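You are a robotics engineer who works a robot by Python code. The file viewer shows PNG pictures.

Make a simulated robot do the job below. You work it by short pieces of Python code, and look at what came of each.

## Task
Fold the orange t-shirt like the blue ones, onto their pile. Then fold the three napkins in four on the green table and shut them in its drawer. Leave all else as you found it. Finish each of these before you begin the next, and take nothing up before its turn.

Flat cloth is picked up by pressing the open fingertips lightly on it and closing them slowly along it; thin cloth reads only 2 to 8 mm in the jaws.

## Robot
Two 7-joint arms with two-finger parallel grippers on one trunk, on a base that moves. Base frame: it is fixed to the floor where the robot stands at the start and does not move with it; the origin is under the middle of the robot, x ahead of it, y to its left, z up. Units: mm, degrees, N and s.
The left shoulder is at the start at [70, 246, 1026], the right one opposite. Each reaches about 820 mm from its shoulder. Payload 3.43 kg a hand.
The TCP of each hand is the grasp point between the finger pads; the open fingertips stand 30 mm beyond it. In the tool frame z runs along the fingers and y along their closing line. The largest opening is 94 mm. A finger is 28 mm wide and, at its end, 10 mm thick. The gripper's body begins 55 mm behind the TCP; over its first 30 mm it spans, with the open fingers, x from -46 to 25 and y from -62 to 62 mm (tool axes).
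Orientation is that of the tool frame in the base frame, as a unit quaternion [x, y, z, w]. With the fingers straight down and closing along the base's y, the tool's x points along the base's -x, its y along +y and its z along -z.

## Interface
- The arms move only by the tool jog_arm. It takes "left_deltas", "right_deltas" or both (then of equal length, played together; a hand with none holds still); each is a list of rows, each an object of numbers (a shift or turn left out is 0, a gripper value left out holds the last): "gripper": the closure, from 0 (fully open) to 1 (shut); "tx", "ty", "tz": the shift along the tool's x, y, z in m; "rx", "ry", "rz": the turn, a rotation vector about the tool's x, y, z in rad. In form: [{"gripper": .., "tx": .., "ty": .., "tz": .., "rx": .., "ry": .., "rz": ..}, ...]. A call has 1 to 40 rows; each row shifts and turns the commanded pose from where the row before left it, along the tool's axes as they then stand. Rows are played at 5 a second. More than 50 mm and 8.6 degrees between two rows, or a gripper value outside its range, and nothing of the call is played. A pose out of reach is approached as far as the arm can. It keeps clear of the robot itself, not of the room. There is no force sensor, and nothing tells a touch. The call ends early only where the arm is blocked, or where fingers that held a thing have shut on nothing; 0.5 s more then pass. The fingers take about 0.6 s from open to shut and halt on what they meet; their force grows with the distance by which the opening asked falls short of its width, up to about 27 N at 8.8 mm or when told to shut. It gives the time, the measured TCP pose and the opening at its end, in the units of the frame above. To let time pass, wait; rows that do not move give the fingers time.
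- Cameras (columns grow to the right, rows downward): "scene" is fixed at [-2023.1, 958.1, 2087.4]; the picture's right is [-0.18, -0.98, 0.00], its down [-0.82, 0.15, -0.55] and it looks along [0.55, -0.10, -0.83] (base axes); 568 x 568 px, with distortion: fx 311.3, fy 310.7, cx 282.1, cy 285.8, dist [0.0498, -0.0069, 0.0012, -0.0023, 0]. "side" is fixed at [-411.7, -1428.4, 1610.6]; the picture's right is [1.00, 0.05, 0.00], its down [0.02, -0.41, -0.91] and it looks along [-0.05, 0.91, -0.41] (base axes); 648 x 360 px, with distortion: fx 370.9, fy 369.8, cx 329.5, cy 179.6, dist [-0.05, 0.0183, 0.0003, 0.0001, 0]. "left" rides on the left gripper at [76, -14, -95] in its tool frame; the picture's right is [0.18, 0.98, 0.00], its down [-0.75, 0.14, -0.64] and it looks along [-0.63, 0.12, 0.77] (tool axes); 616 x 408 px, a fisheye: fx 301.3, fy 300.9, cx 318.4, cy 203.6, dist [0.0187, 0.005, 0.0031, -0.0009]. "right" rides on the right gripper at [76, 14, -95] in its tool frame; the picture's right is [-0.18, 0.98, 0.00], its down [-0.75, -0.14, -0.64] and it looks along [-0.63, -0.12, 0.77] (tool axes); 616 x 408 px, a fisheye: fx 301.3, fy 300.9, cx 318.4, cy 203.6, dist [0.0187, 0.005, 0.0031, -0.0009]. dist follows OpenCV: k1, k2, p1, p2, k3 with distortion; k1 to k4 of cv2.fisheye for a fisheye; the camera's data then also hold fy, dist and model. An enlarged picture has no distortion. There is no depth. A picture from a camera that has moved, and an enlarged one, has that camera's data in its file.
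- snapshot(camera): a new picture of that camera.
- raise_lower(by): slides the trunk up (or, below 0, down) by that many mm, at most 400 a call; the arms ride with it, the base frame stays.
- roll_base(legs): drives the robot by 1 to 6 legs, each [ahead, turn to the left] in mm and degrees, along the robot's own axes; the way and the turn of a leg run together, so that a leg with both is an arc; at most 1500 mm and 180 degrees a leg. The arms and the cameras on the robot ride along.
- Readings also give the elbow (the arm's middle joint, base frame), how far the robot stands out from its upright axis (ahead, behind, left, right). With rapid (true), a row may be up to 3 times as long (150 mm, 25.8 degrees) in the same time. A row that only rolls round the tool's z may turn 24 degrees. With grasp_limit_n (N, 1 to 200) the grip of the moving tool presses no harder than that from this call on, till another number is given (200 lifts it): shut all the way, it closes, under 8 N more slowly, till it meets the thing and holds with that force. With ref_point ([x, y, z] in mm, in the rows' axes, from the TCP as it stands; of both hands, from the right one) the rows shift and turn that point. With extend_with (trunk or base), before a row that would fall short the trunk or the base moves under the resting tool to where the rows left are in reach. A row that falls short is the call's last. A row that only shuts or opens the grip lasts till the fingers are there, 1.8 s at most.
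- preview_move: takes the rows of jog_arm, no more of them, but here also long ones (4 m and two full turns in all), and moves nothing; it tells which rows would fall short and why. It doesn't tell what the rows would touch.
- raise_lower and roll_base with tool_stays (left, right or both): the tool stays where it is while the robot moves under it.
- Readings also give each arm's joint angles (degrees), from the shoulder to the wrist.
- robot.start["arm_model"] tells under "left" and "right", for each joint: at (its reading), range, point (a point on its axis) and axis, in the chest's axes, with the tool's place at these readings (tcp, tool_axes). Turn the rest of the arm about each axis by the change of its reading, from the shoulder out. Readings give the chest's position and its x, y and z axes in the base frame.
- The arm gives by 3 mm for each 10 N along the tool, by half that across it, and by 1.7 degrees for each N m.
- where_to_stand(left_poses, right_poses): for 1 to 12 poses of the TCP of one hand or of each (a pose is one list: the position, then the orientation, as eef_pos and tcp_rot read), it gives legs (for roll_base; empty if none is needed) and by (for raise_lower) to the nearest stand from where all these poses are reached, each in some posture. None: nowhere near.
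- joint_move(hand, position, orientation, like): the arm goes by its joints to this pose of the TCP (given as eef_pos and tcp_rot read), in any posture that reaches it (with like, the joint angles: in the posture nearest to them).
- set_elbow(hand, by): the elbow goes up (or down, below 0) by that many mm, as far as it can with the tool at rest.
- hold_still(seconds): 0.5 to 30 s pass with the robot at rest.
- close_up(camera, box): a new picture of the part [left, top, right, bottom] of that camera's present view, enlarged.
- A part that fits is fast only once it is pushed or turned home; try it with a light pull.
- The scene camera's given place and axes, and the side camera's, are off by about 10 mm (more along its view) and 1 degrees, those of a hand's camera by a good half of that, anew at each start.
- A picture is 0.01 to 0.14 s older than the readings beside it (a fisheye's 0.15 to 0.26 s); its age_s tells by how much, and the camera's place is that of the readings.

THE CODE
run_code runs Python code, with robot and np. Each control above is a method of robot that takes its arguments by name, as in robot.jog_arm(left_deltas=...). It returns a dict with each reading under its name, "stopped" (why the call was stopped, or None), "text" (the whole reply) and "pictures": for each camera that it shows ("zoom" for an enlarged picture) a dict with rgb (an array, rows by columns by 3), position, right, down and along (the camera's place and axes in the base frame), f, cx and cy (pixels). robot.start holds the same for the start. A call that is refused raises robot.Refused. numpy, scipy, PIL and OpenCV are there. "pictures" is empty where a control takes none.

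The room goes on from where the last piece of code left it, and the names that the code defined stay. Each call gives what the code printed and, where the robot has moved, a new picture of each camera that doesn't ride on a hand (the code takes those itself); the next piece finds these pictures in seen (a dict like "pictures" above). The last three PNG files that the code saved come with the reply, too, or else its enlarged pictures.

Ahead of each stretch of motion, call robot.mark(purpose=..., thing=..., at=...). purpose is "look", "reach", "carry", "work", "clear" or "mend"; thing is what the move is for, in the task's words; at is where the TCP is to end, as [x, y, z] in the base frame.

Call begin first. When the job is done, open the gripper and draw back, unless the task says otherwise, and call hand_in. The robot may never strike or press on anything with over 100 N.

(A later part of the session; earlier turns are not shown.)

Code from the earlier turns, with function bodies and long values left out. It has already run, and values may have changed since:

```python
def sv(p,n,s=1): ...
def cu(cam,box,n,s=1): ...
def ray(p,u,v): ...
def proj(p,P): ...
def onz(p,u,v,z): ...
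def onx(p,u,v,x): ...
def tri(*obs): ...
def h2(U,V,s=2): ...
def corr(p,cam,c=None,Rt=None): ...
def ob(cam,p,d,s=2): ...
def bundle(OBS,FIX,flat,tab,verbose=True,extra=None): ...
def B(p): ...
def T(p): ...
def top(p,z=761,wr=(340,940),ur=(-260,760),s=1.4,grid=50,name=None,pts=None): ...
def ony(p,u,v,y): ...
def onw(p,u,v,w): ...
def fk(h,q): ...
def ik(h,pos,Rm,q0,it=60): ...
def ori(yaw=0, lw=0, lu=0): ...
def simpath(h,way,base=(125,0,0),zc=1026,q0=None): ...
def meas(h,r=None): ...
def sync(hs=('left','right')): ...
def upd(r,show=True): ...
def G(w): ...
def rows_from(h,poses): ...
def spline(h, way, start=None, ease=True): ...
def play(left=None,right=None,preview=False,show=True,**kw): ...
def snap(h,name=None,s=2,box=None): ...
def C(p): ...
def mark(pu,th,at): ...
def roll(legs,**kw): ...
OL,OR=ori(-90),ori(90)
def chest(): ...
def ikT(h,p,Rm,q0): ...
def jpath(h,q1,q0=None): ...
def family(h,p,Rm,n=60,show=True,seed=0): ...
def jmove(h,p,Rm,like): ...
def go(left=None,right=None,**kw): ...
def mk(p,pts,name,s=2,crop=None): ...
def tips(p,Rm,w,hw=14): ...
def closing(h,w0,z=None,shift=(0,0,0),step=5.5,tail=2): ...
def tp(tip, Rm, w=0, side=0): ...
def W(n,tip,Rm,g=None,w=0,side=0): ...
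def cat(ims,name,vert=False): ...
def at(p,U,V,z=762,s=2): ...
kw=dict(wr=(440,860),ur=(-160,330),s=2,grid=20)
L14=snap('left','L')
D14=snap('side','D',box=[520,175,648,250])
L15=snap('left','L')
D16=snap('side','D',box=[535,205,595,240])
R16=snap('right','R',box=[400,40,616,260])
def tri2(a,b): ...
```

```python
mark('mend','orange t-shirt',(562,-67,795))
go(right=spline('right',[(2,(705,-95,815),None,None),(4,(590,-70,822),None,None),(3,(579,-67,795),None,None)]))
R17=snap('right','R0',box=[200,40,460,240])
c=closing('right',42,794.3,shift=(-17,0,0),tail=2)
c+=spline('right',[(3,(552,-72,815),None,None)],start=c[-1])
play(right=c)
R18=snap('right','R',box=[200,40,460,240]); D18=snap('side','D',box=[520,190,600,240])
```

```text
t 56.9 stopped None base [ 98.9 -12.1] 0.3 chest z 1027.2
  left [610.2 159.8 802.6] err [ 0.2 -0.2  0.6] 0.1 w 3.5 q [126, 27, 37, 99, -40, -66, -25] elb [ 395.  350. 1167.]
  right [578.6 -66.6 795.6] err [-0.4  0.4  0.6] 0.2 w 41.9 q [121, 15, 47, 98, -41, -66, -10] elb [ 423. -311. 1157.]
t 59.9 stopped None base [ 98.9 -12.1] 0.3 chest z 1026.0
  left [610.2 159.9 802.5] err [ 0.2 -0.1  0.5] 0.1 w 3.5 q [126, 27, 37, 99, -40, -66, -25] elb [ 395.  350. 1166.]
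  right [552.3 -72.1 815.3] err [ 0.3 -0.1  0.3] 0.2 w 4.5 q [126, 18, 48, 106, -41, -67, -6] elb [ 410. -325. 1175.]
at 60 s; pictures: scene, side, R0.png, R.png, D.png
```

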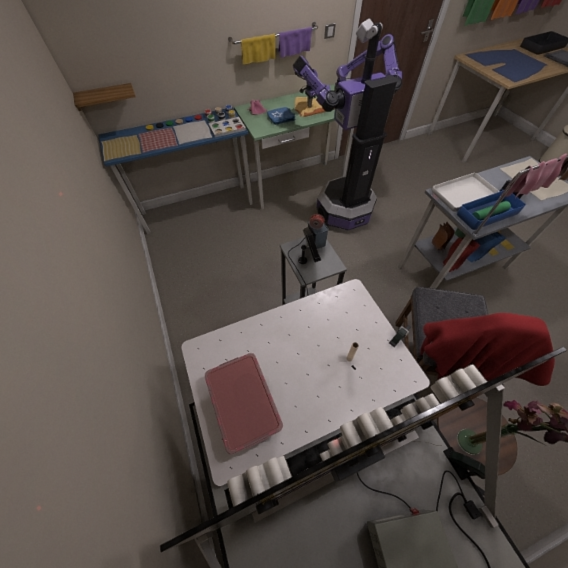

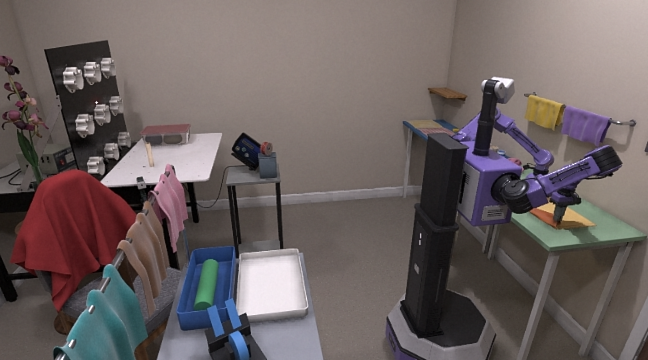

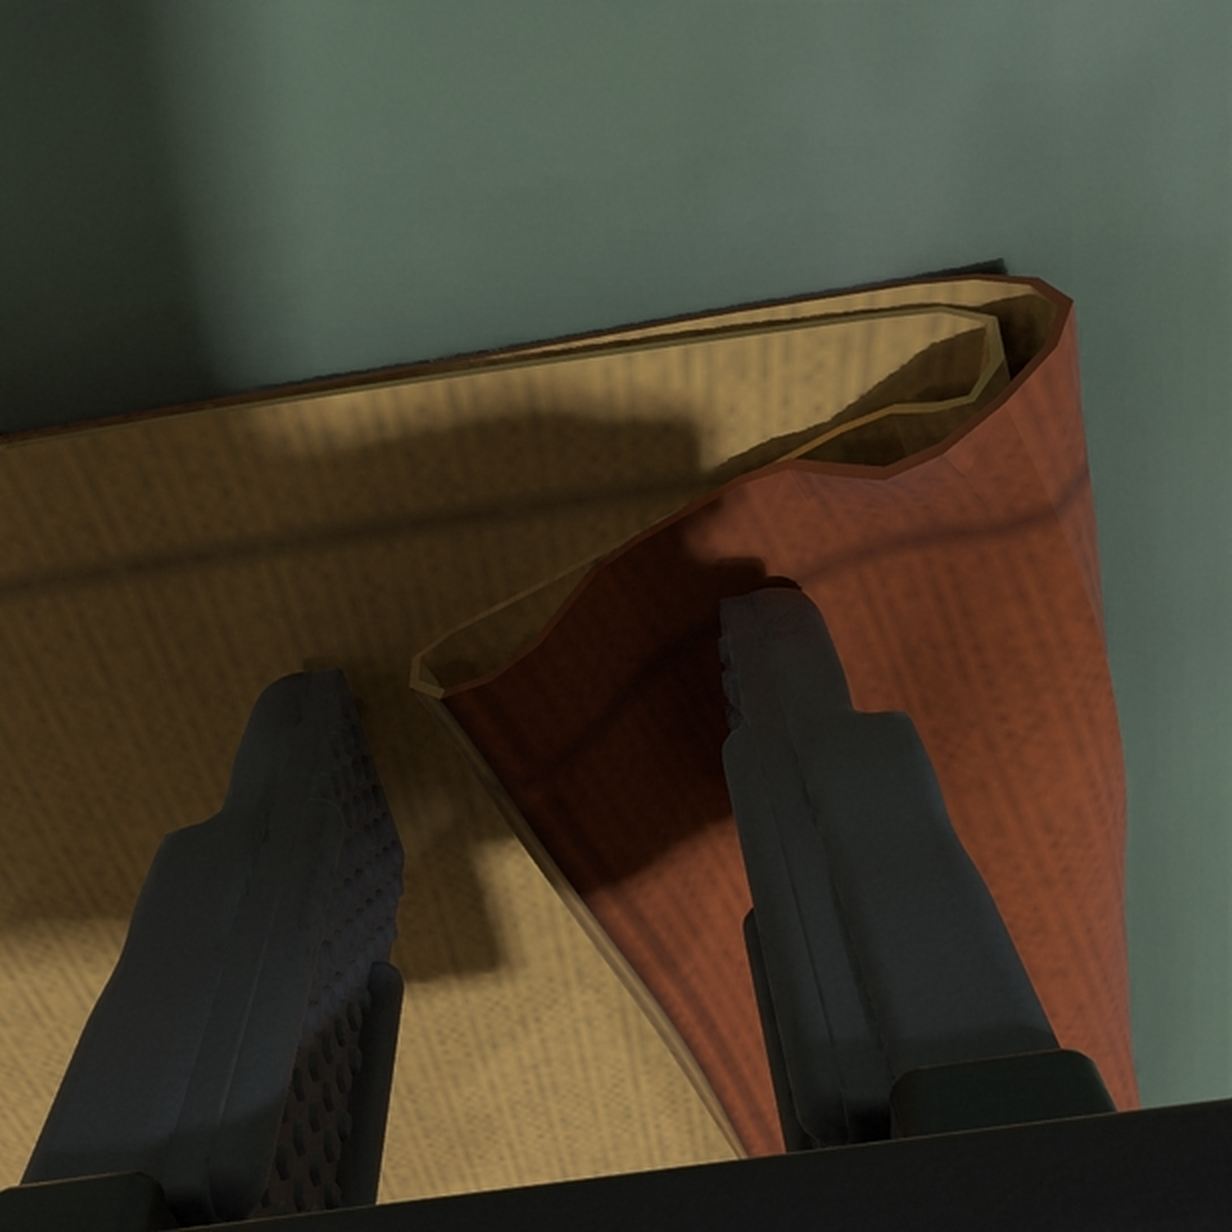

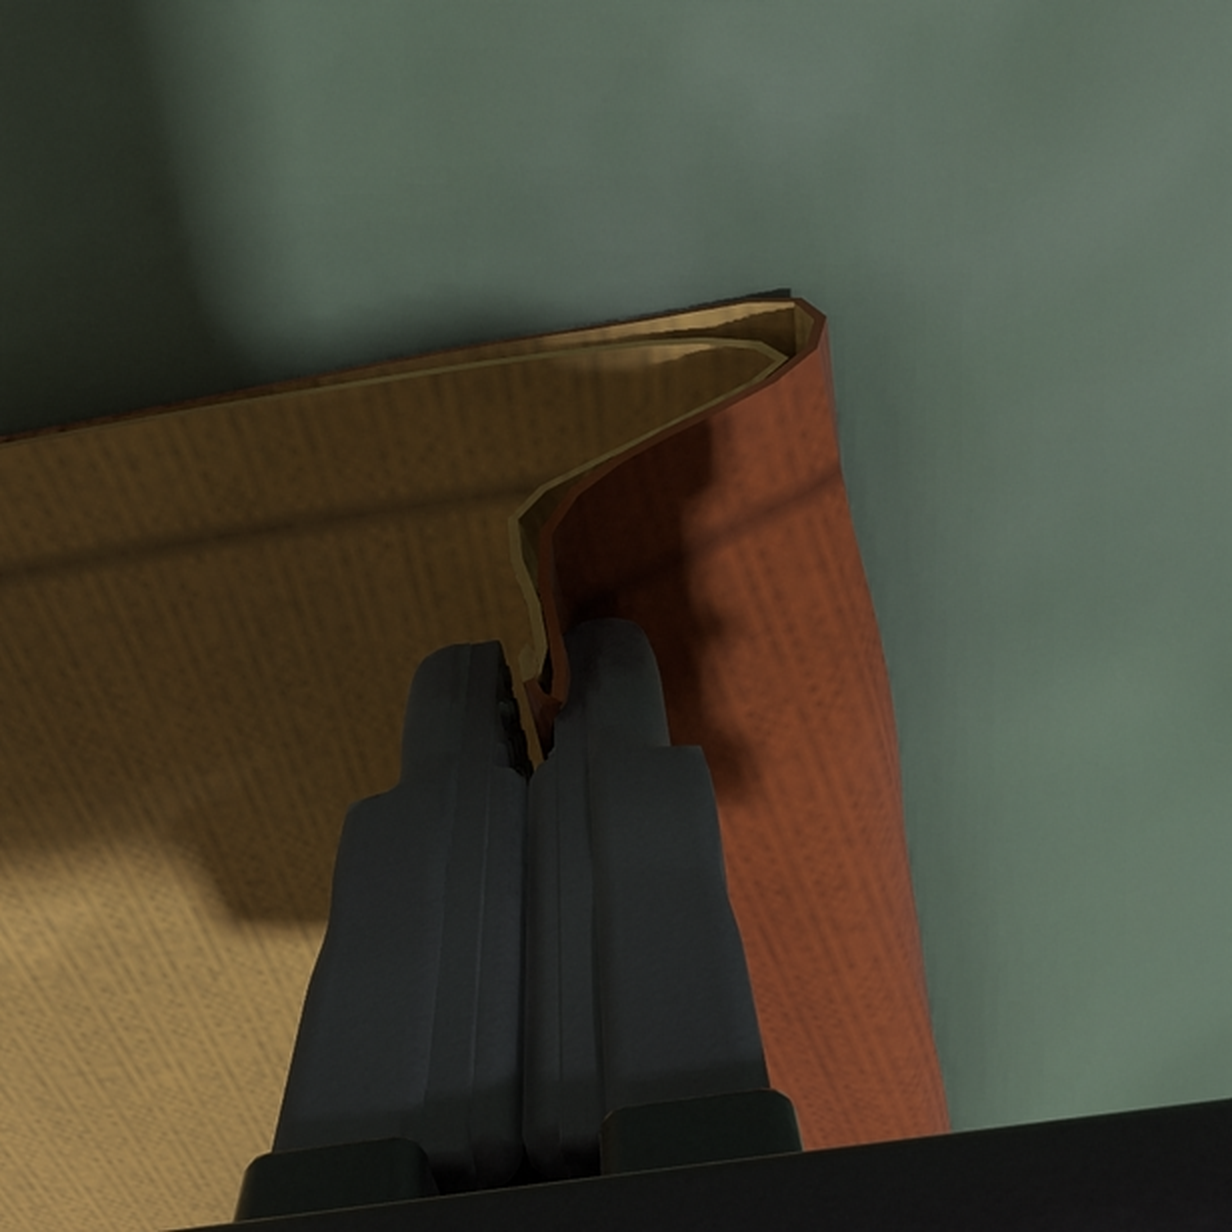

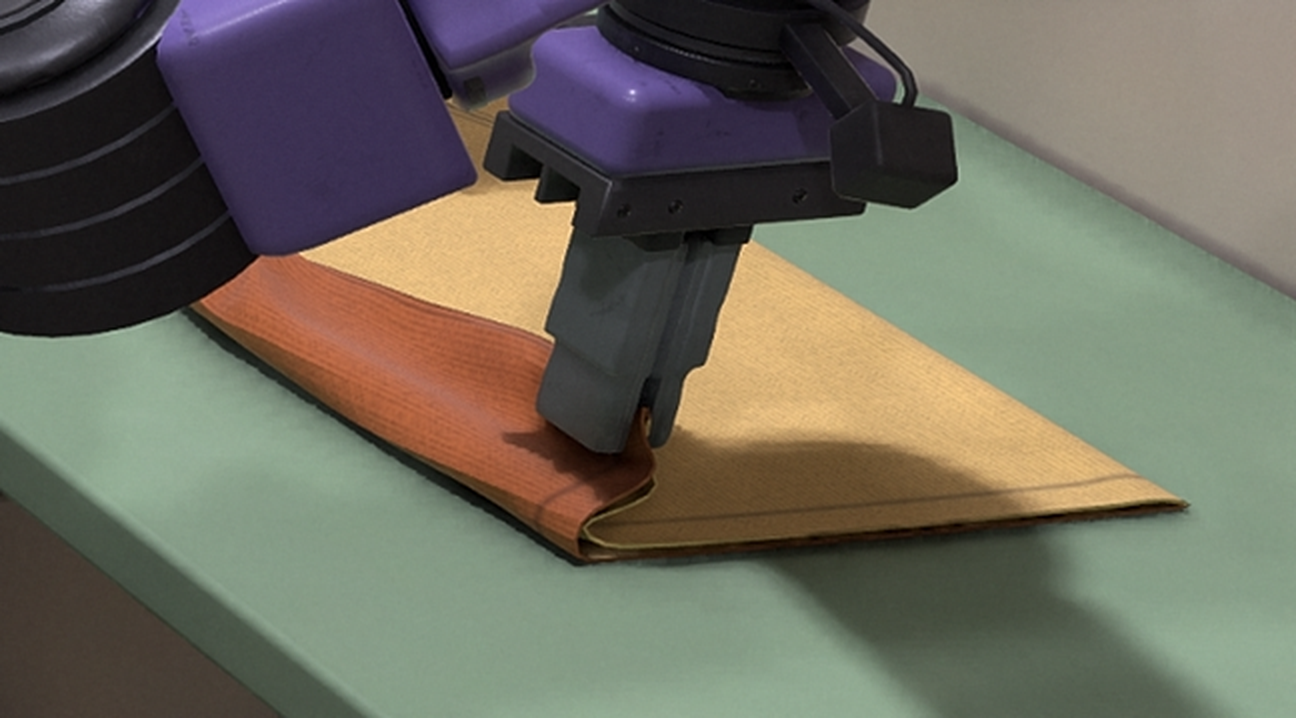

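```python
mark('mend','orange t-shirt',(570,-97,795))
r_=spline('right',[W(3,(522,-86,800),OR),W(3,(494,-95,798),OR),W(4,(530,-97,788),ori(90,24)),W(3,(551,-97,773),ori(90,44))])
l=spline('left',[W(6,(605,160,780),OL),W(4,(612,160,778),ori(-90,24)),W(3,(618,160,773),ori(-90,44))])
go(l,r_)
R19=snap('right','R',box=[200,40,460,240]); D19=snap('side','D',box=[520,190,620,245]); S19=snap('scene','S',box=[280,85,335,130])
```

```text
t 63.2 stopped None base [ 98.9 -12.1] 0.3 chest z 1026.4
  left [639.8 160.1 794.8] err [1.  0.1 0.2] 0.2 w 3.5 q [94, 3, 39, 32, 30, -147, -13] elb [ 457.  235. 1025.]
  right [571.6 -96.5 794.6] err [-0.2  0.5  0. ] 0.4 w 4.5 q [103, 8, 46, 62, 13, -120, -14] elb [ 455. -274. 1073.]
at 63 s; pictures: scene, side, R.png, D.png, S.png
```

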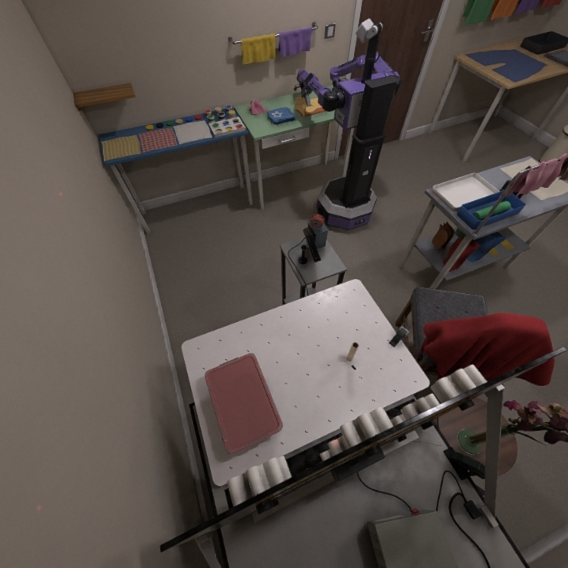

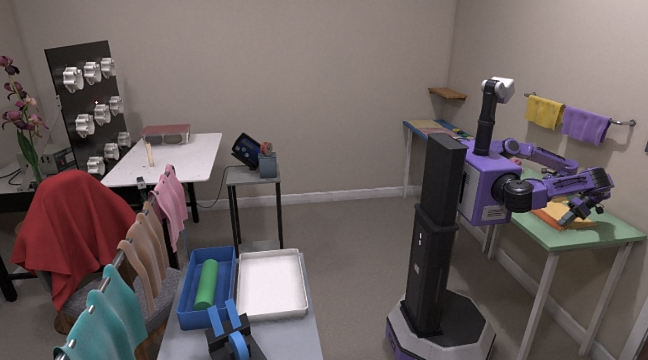

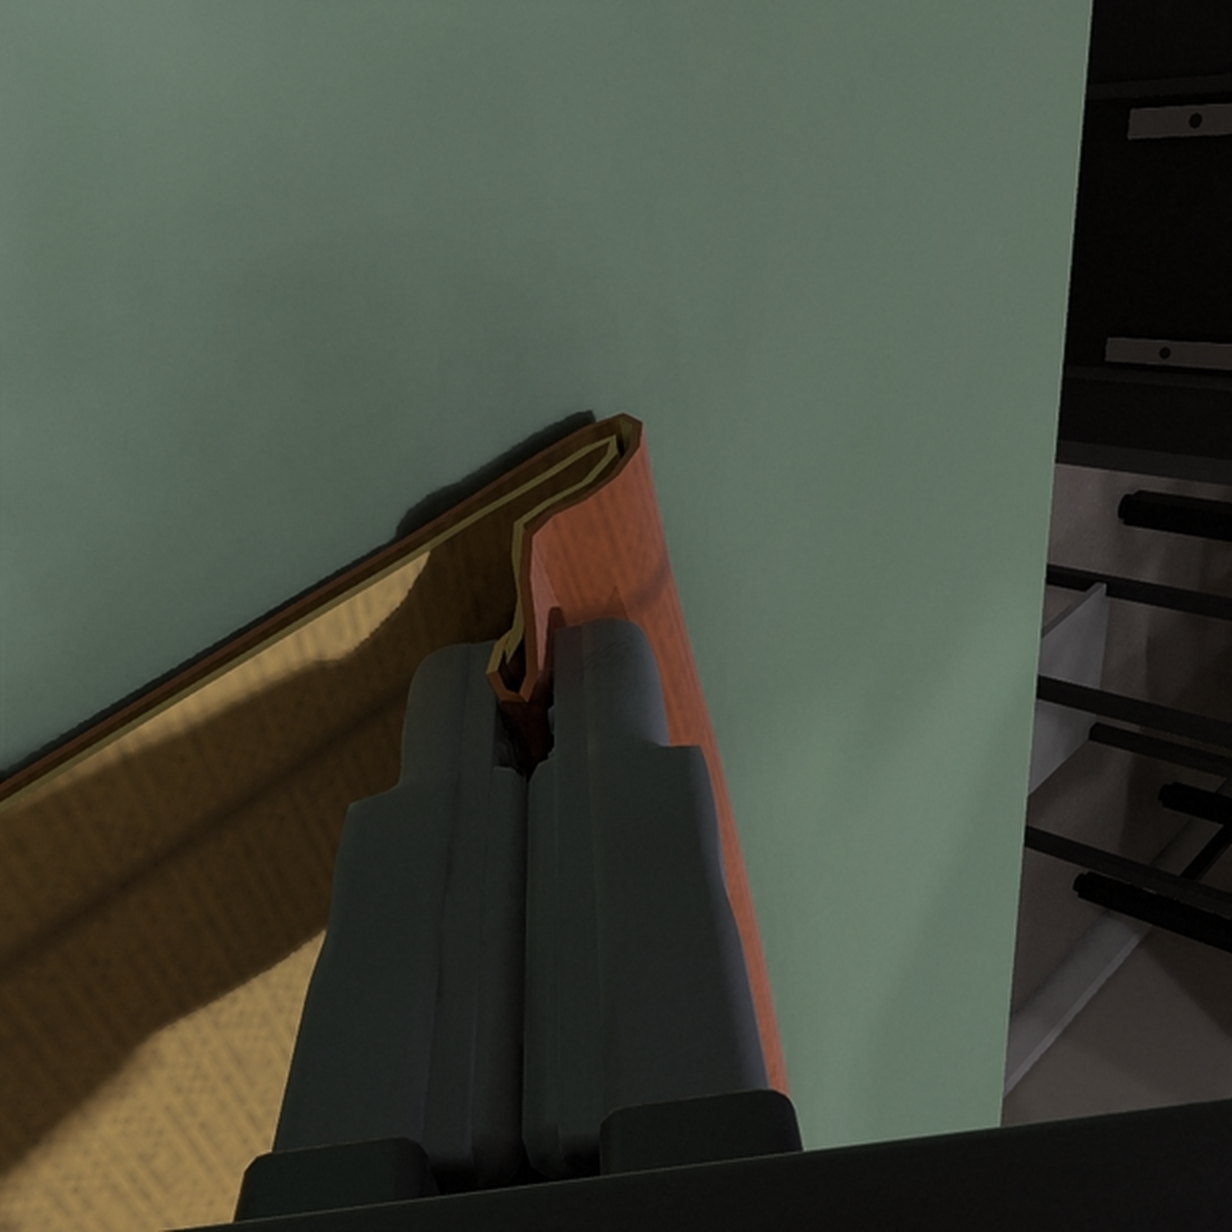

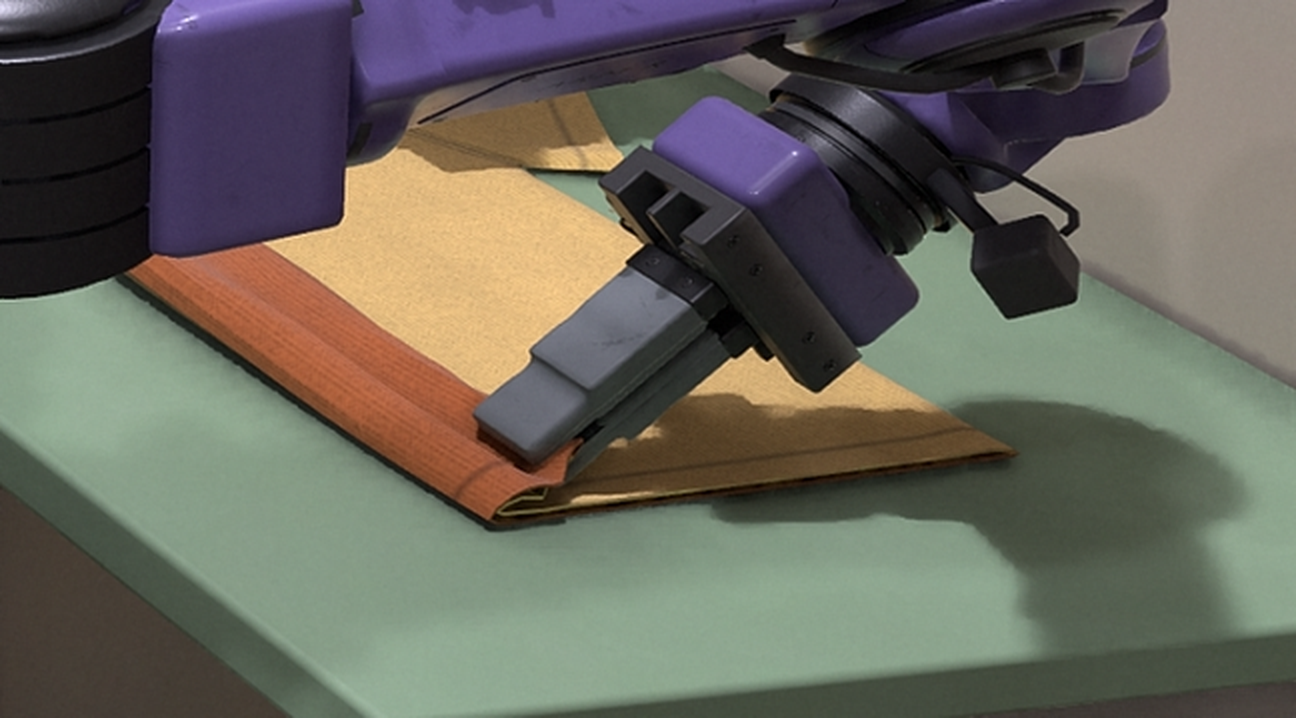

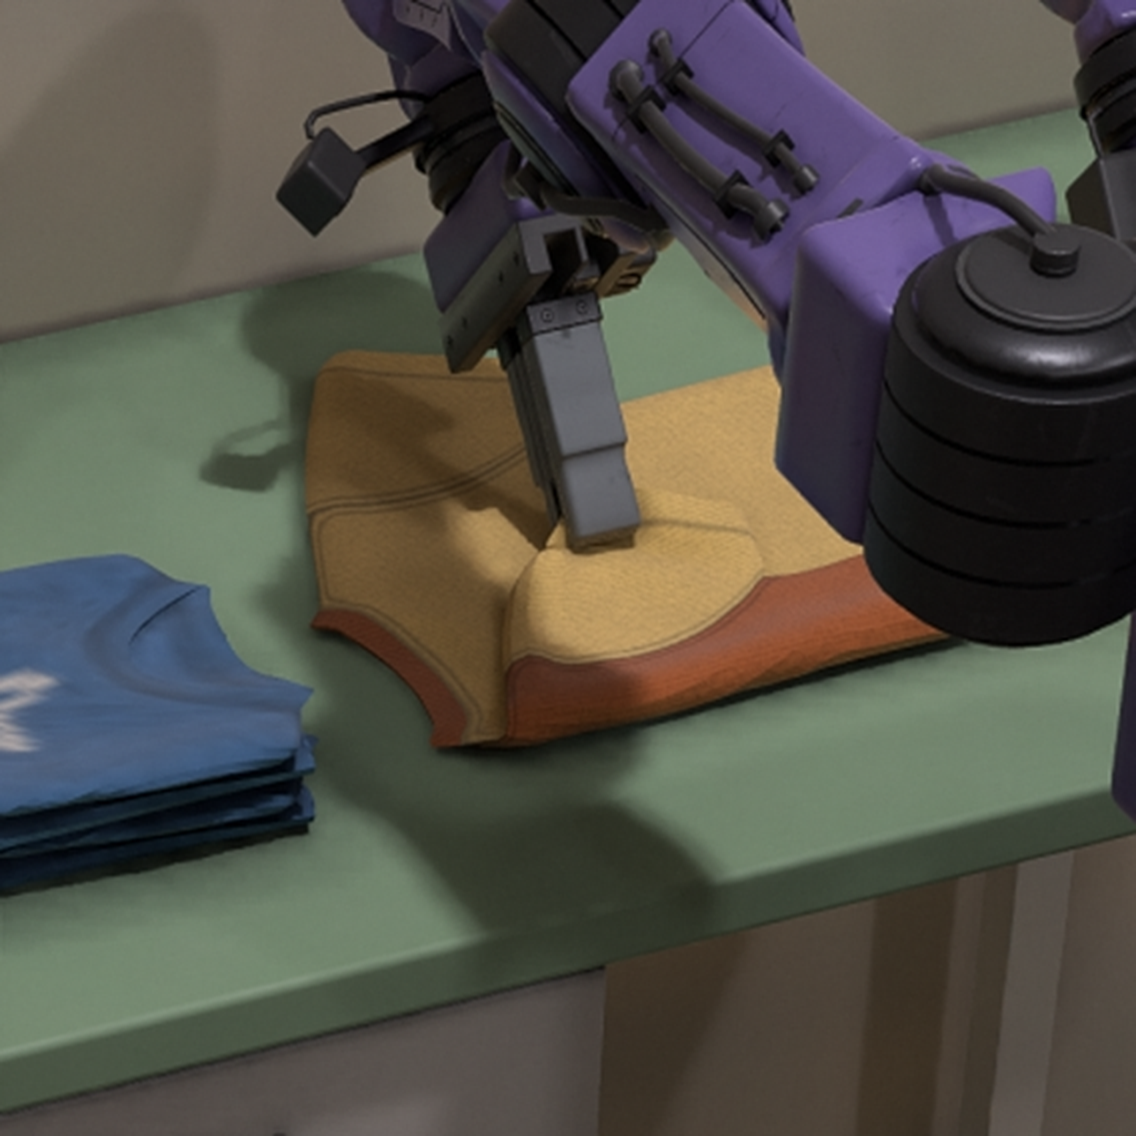

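```python
print('hem fold',tri2((R19,640,420),(D19,492,510)),'far corner',at(D19,1015,453))
mark('clear','orange t-shirt',(768,158,825))
l=spline('left',[W(3,(620,160,773),ori(-90,44),G(36),36,1),W(3,(665,160,795),ori(-90,28),G(44),44,1),(5,(768,158,825),OL,G(44))])
r_=spline('right',[W(3,(553,-97,773),ori(90,44),G(36),36,-1),W(3,(595,-97,795),ori(90,28),G(42),42,-1),(5,(708,-98,825),OR,G(42))])
go(l,r_)
L20=snap('left','L'); R20=snap('right','R'); S20=snap('scene','S',box=[280,85,335,130])
```

```text
hem fold (array([ 523.1, -122.9,  766.7]), [0.5, 0.5]) far corner [ 747.  -111.4  762. ]
t 66.0 stopped None base [ 98.9 -12.1] 0.3 chest z 1025.2
  left [768.6 157.7 825.9] err [ 0.6 -0.3  0.9] 0.3 w 44.5 q [105, 7, 42, 40, -17, -90, -44] elb [ 452.  252. 1080.]
  right [708.1 -97.4 825. ] err [0.1 0.6 0. ] 0.6 w 40.3 q [112, 10, 49, 63, -28, -83, -28] elb [ 445. -282. 1113.]
at 66 s; pictures: scene, side, L.png, R.png, S.png
```

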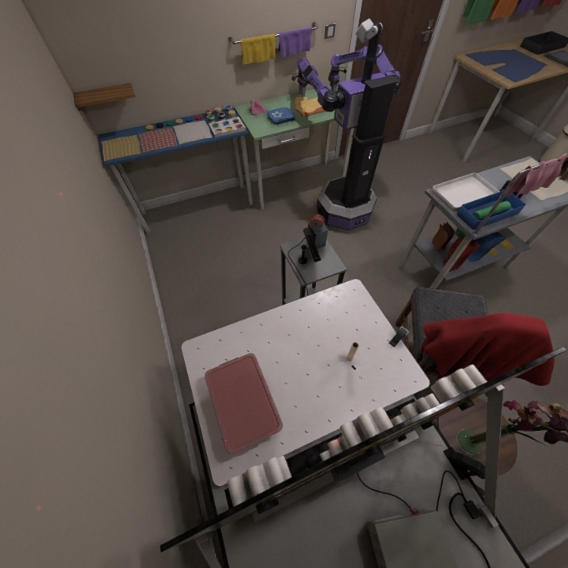

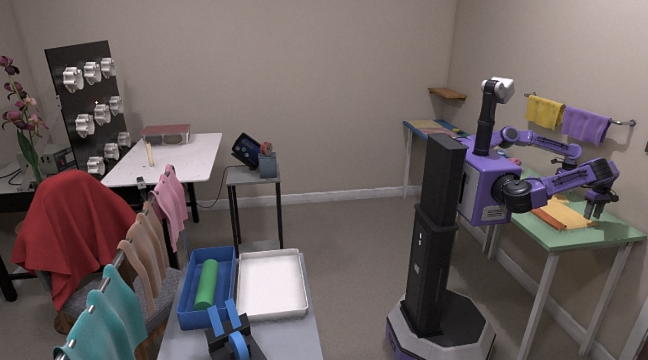

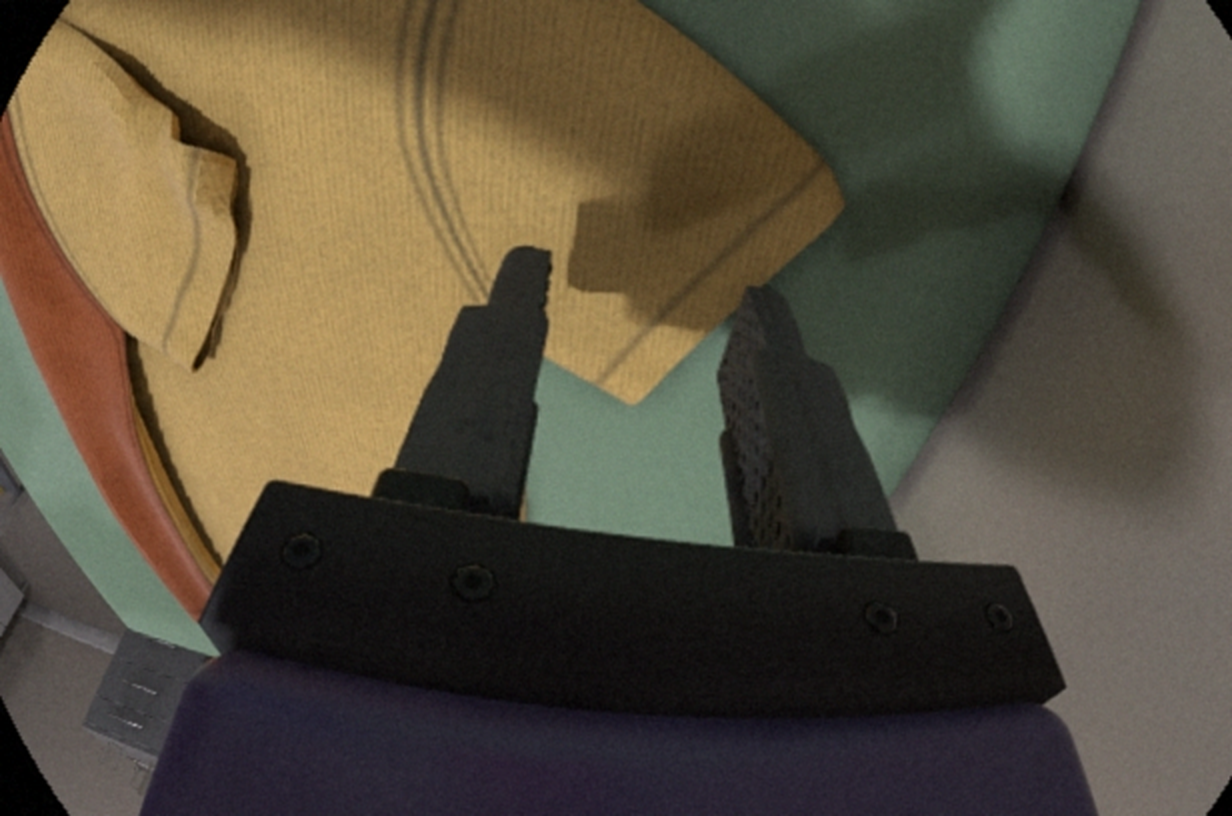

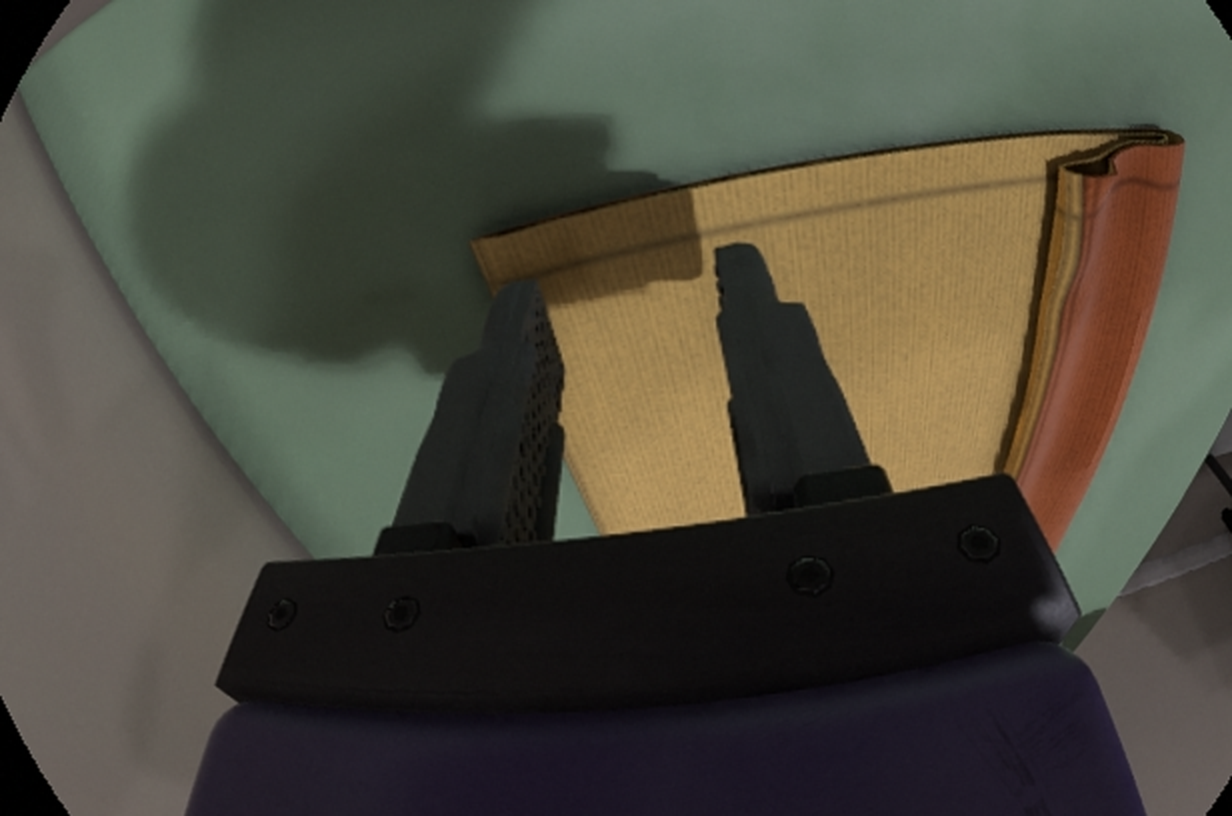

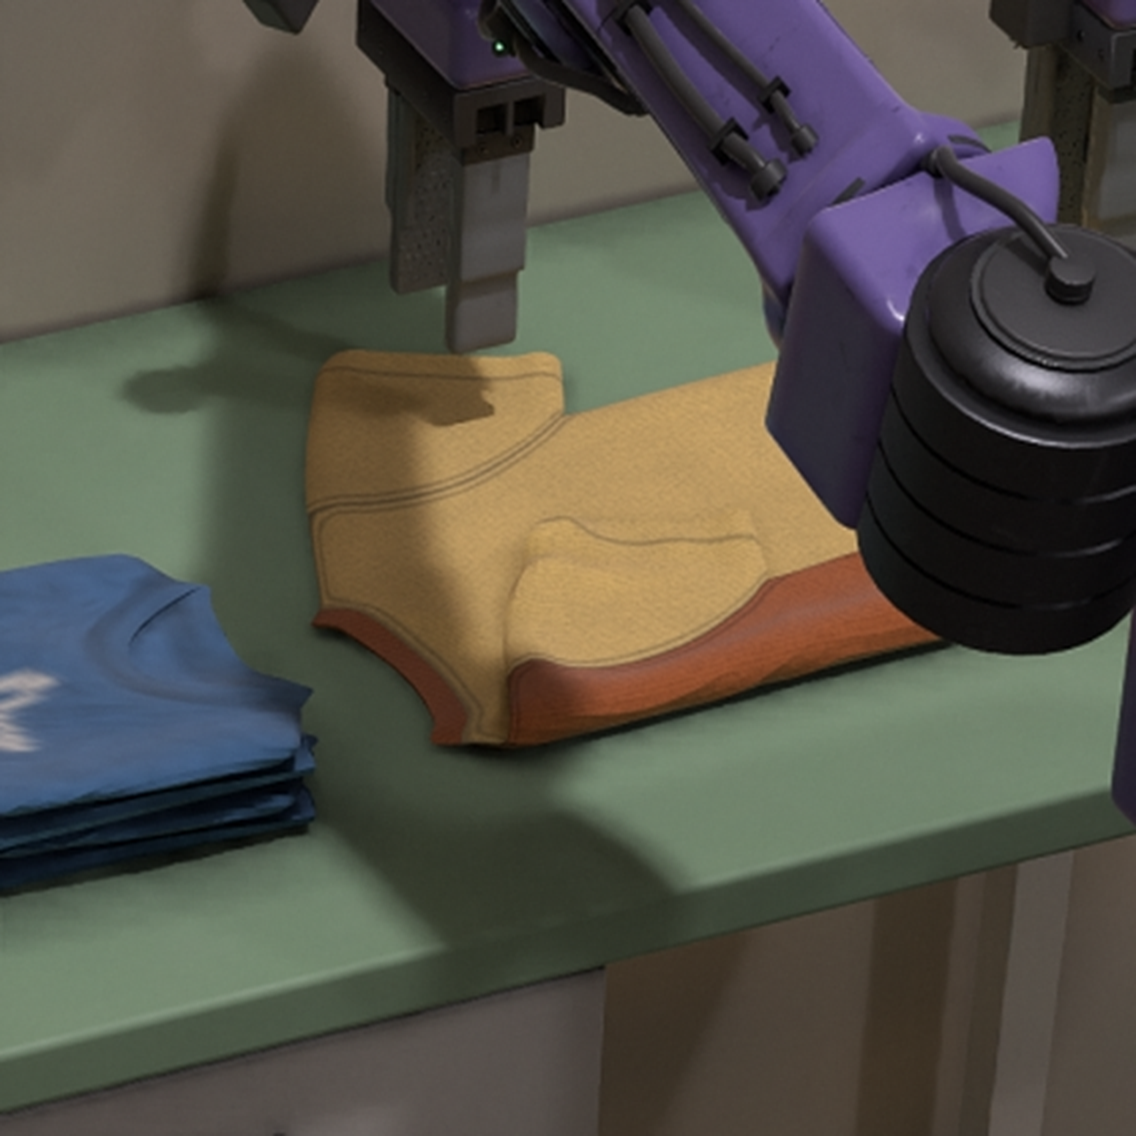

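```python
print('far corner',at(R20,472,241),'edge',at(R20,604,533),'hem fold',at(R20,1184,142,767),'flap',at(R20,1062,167,773))
print('far tip',at(L20,845,205,763),'low',at(L20,633,405,763),'near tip',at(L20,238,160,772),'fold',at(L20,20,330,768),at(L20,200,615,768))
a=snap('scene','S',box=[270,35,340,125]); b=snap('side','D',box=[520,100,640,220])
```

```text
far corner [ 753.9 -111.1  762. ] edge [745.5  28.7 762. ] hem fold [ 523.3 -121.2  767. ] flap [ 580.3 -114.9  773. ]
far tip [821.9 187.  763. ] low [776.7 104.  763. ] near tip [650.5 178.  772. ] fold [507.2 100.1 768. ] [ 531.3 -118.1  768. ]
at 66 s; pictures: S.png, D.png
```

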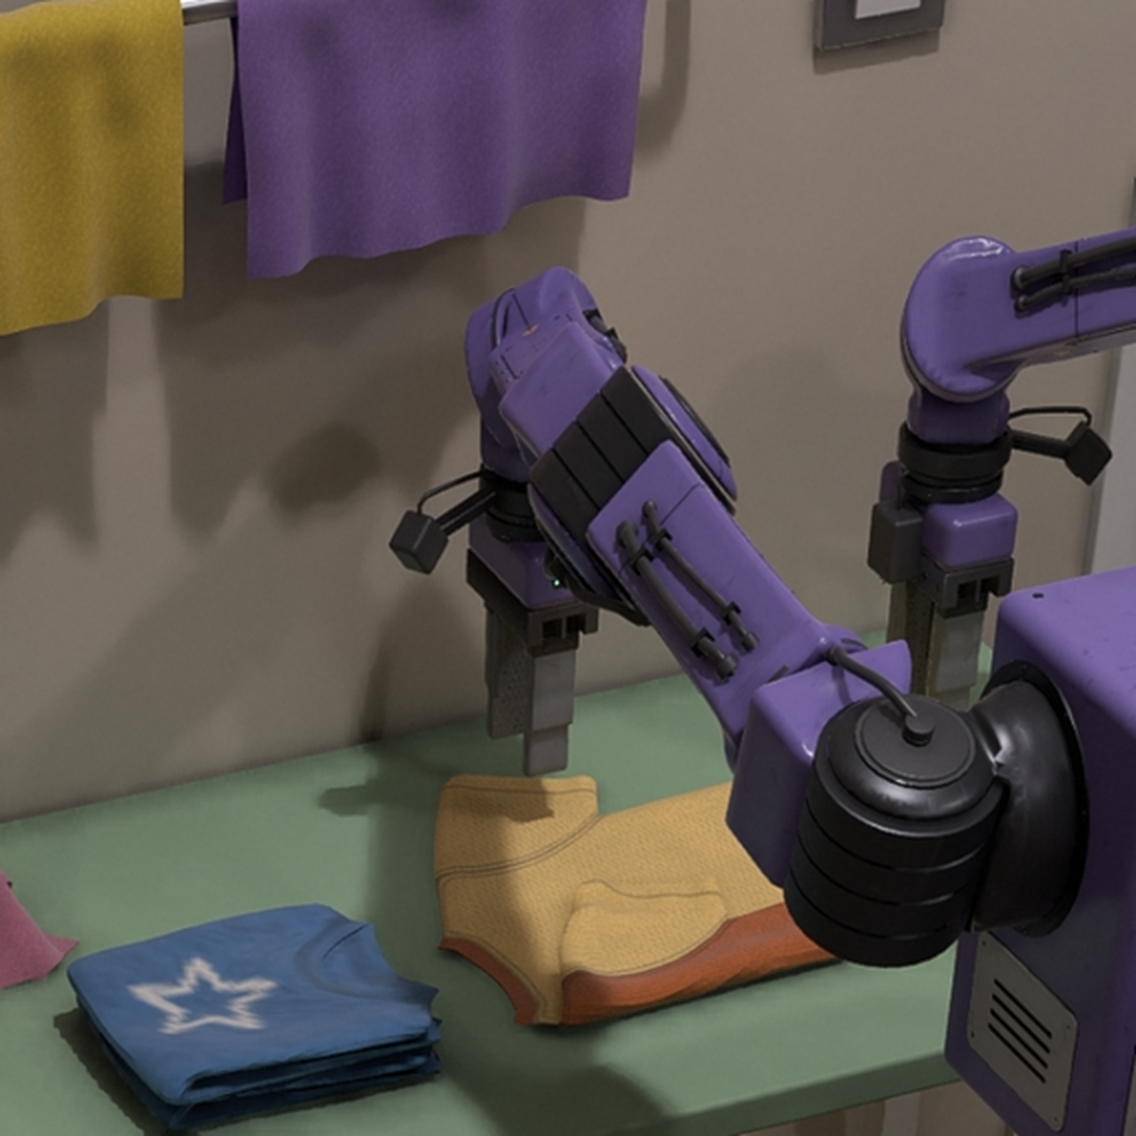

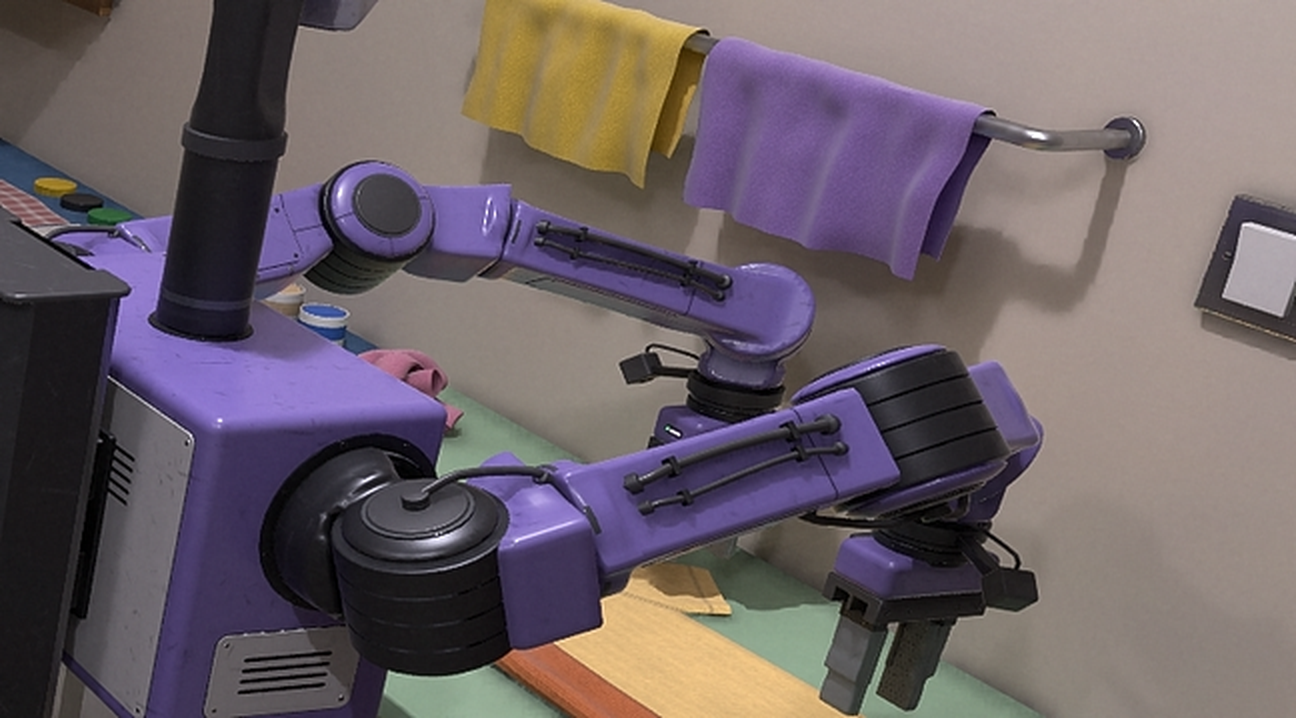

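```python
mark('reach','orange t-shirt',(789,148,792))
roll([[28,0]])
Ol,Or=ori(-90,3.5),ori(90,3.5)
go(spline('left',[W(3,(790,148,772),Ol,G(40)),W(2,(789,148,759.3),Ol)]),
   spline('right',[W(3,(738,-95,772),Or,G(36)),W(2,(738,-95,759.3),Or)]))
L21=snap('left','L',box=[200,40,460,240]); R21=snap('right','R',box=[200,40,460,240])
```

```text
t 67.6 stopped None base [126.1  -6.6] 0.3 chest z 1025.4
  left [796.6 159.4 825.3] err [0. 0. 0.] 0.0 w 44.5 q [105, 7, 42, 40, -17, -90, -44] elb [ 480.  253. 1080.]
  right [736.2 -96.3 825. ] err [0. 0. 0.] 0.0 w 40.3 q [112, 10, 48, 63, -28, -83, -28] elb [ 473. -281. 1114.]
t 69.0 stopped None base [126.1  -6.6] 0.3 chest z 1025.5
  left [790.3 147.6 791.4] err [-0.5 -0.4  2.2] 0.4 w 40.0 q [99, 3, 42, 33, -15, -92, -44] elb [ 485.  235. 1050.]
  right [739.5 -95.4 791.6] err [-0.3 -0.4  2.4] 0.4 w 37.4 q [106, 7, 48, 56, -26, -84, -30] elb [ 481. -266. 1087.]
at 69 s; pictures: scene, side, L.png, R.png
```

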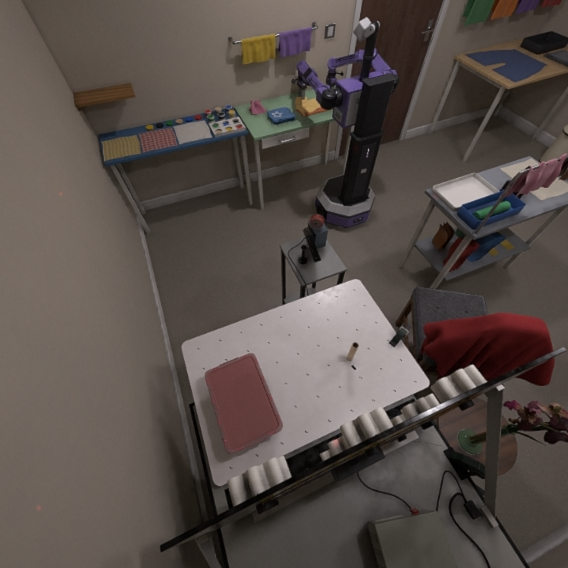

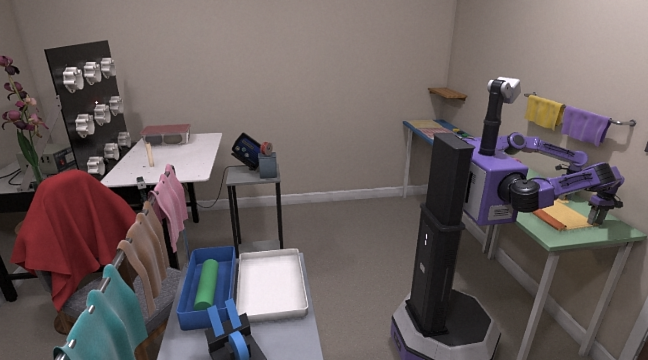

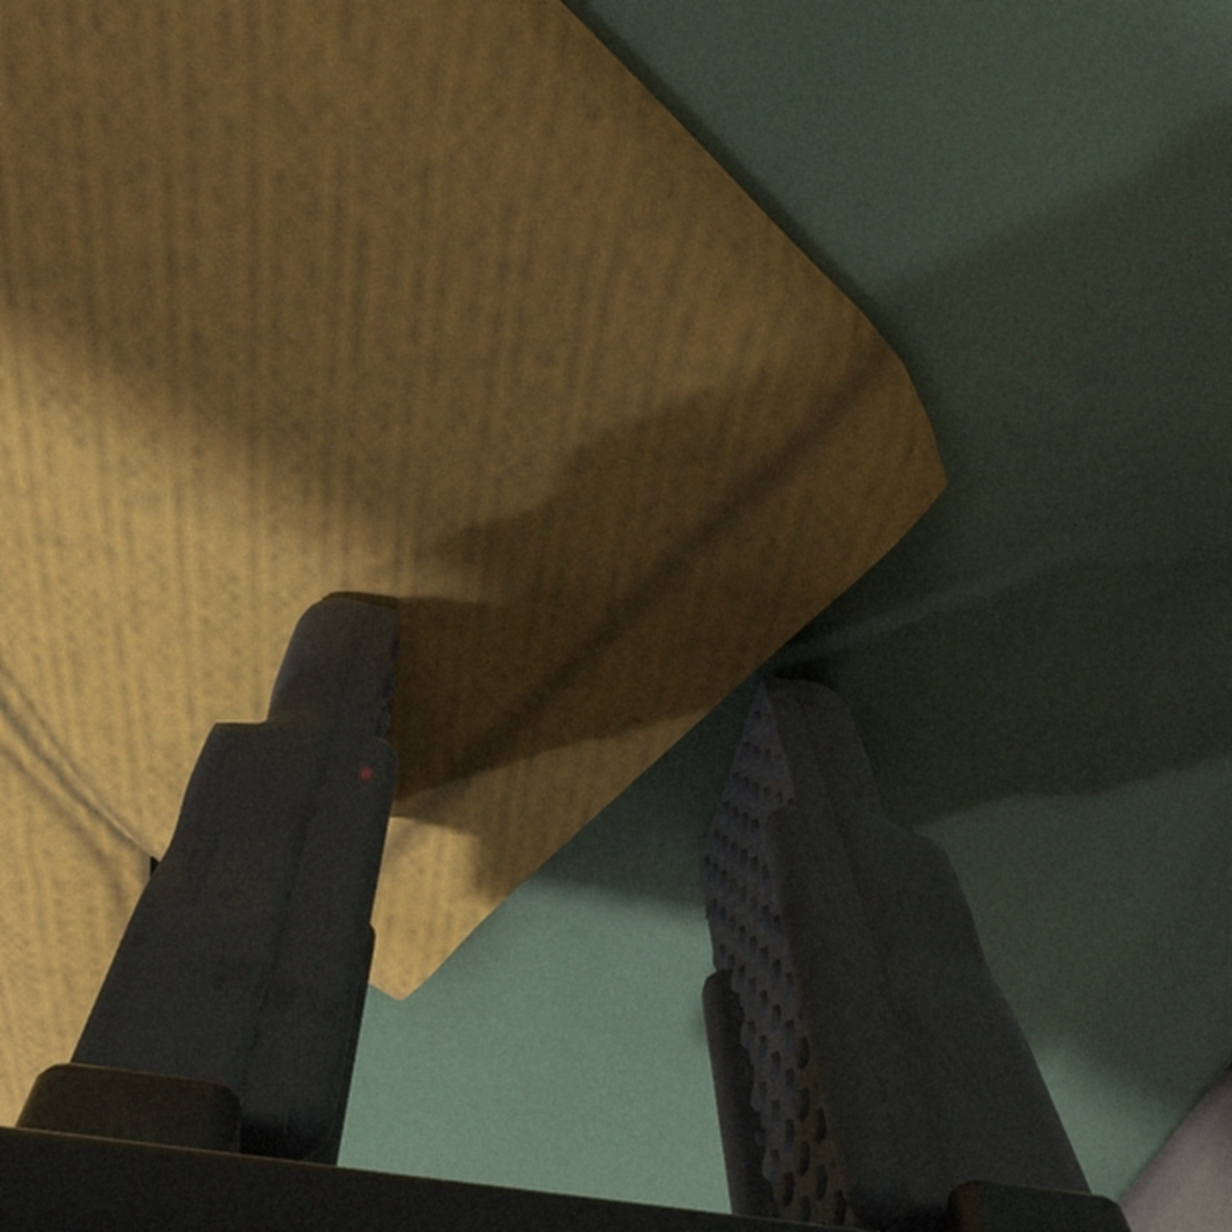

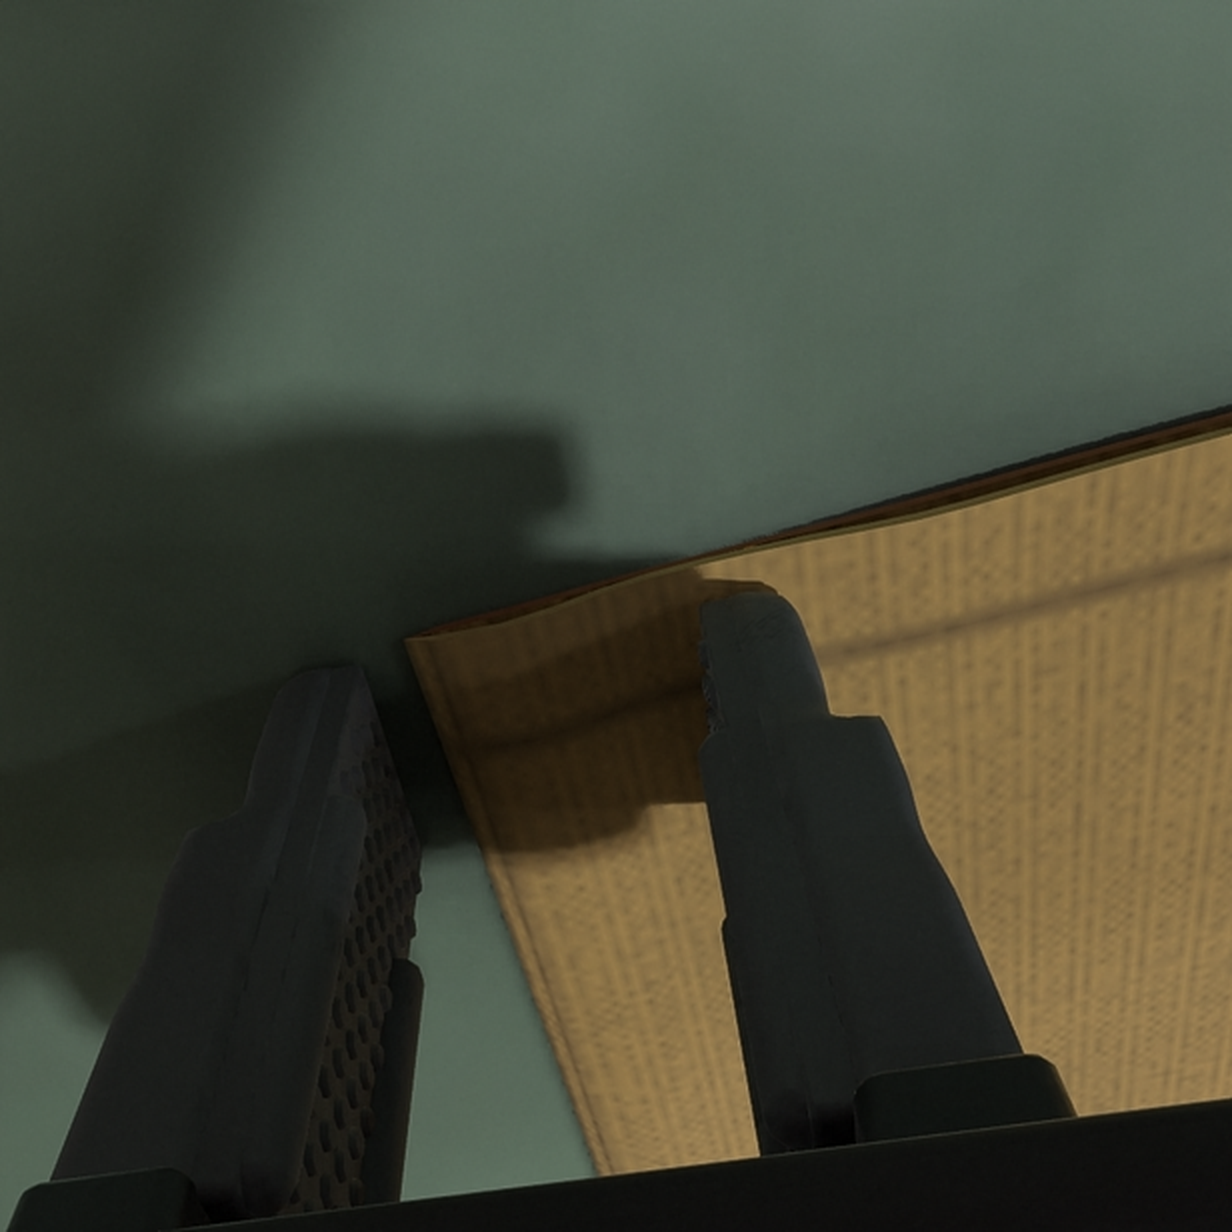

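```python
mark('work','orange t-shirt',(752,148,820))
cl=closing('left',40,789.8,shift=(-18,0,0),tail=2); cr=closing('right',37,789.8,shift=(-16.5,0,0),step=4.7,tail=2)
cl+=spline('left',[W(4,(757,148,790),ori(-90,-6))],start=cl[-1]); cr+=spline('right',[W(4,(716,-95,774),ori(90,-6))],start=cr[-1])
go(cl,cr)
L22=snap('left','L',box=[200,40,460,240]); R22=snap('right','R',box=[200,40,460,240])
```

```text
t 72.4 stopped None base [126.1  -6.6] 0.3 chest z 1025.3
  left [754.3 148.1 819.8] err [ 0.4  0.1 -0. ] 0.3 w 5.8 q [118, 14, 37, 70, -28, -69, -39] elb [ 458.  288. 1139.]
  right [712.6 -95.3 804. ] err [-0.3 -0.3  0.2] 0.3 w 4.2 q [117, 12, 44, 78, -38, -68, -24] elb [ 464. -295. 1136.]
at 72 s; pictures: scene, side, L.png, R.png
```

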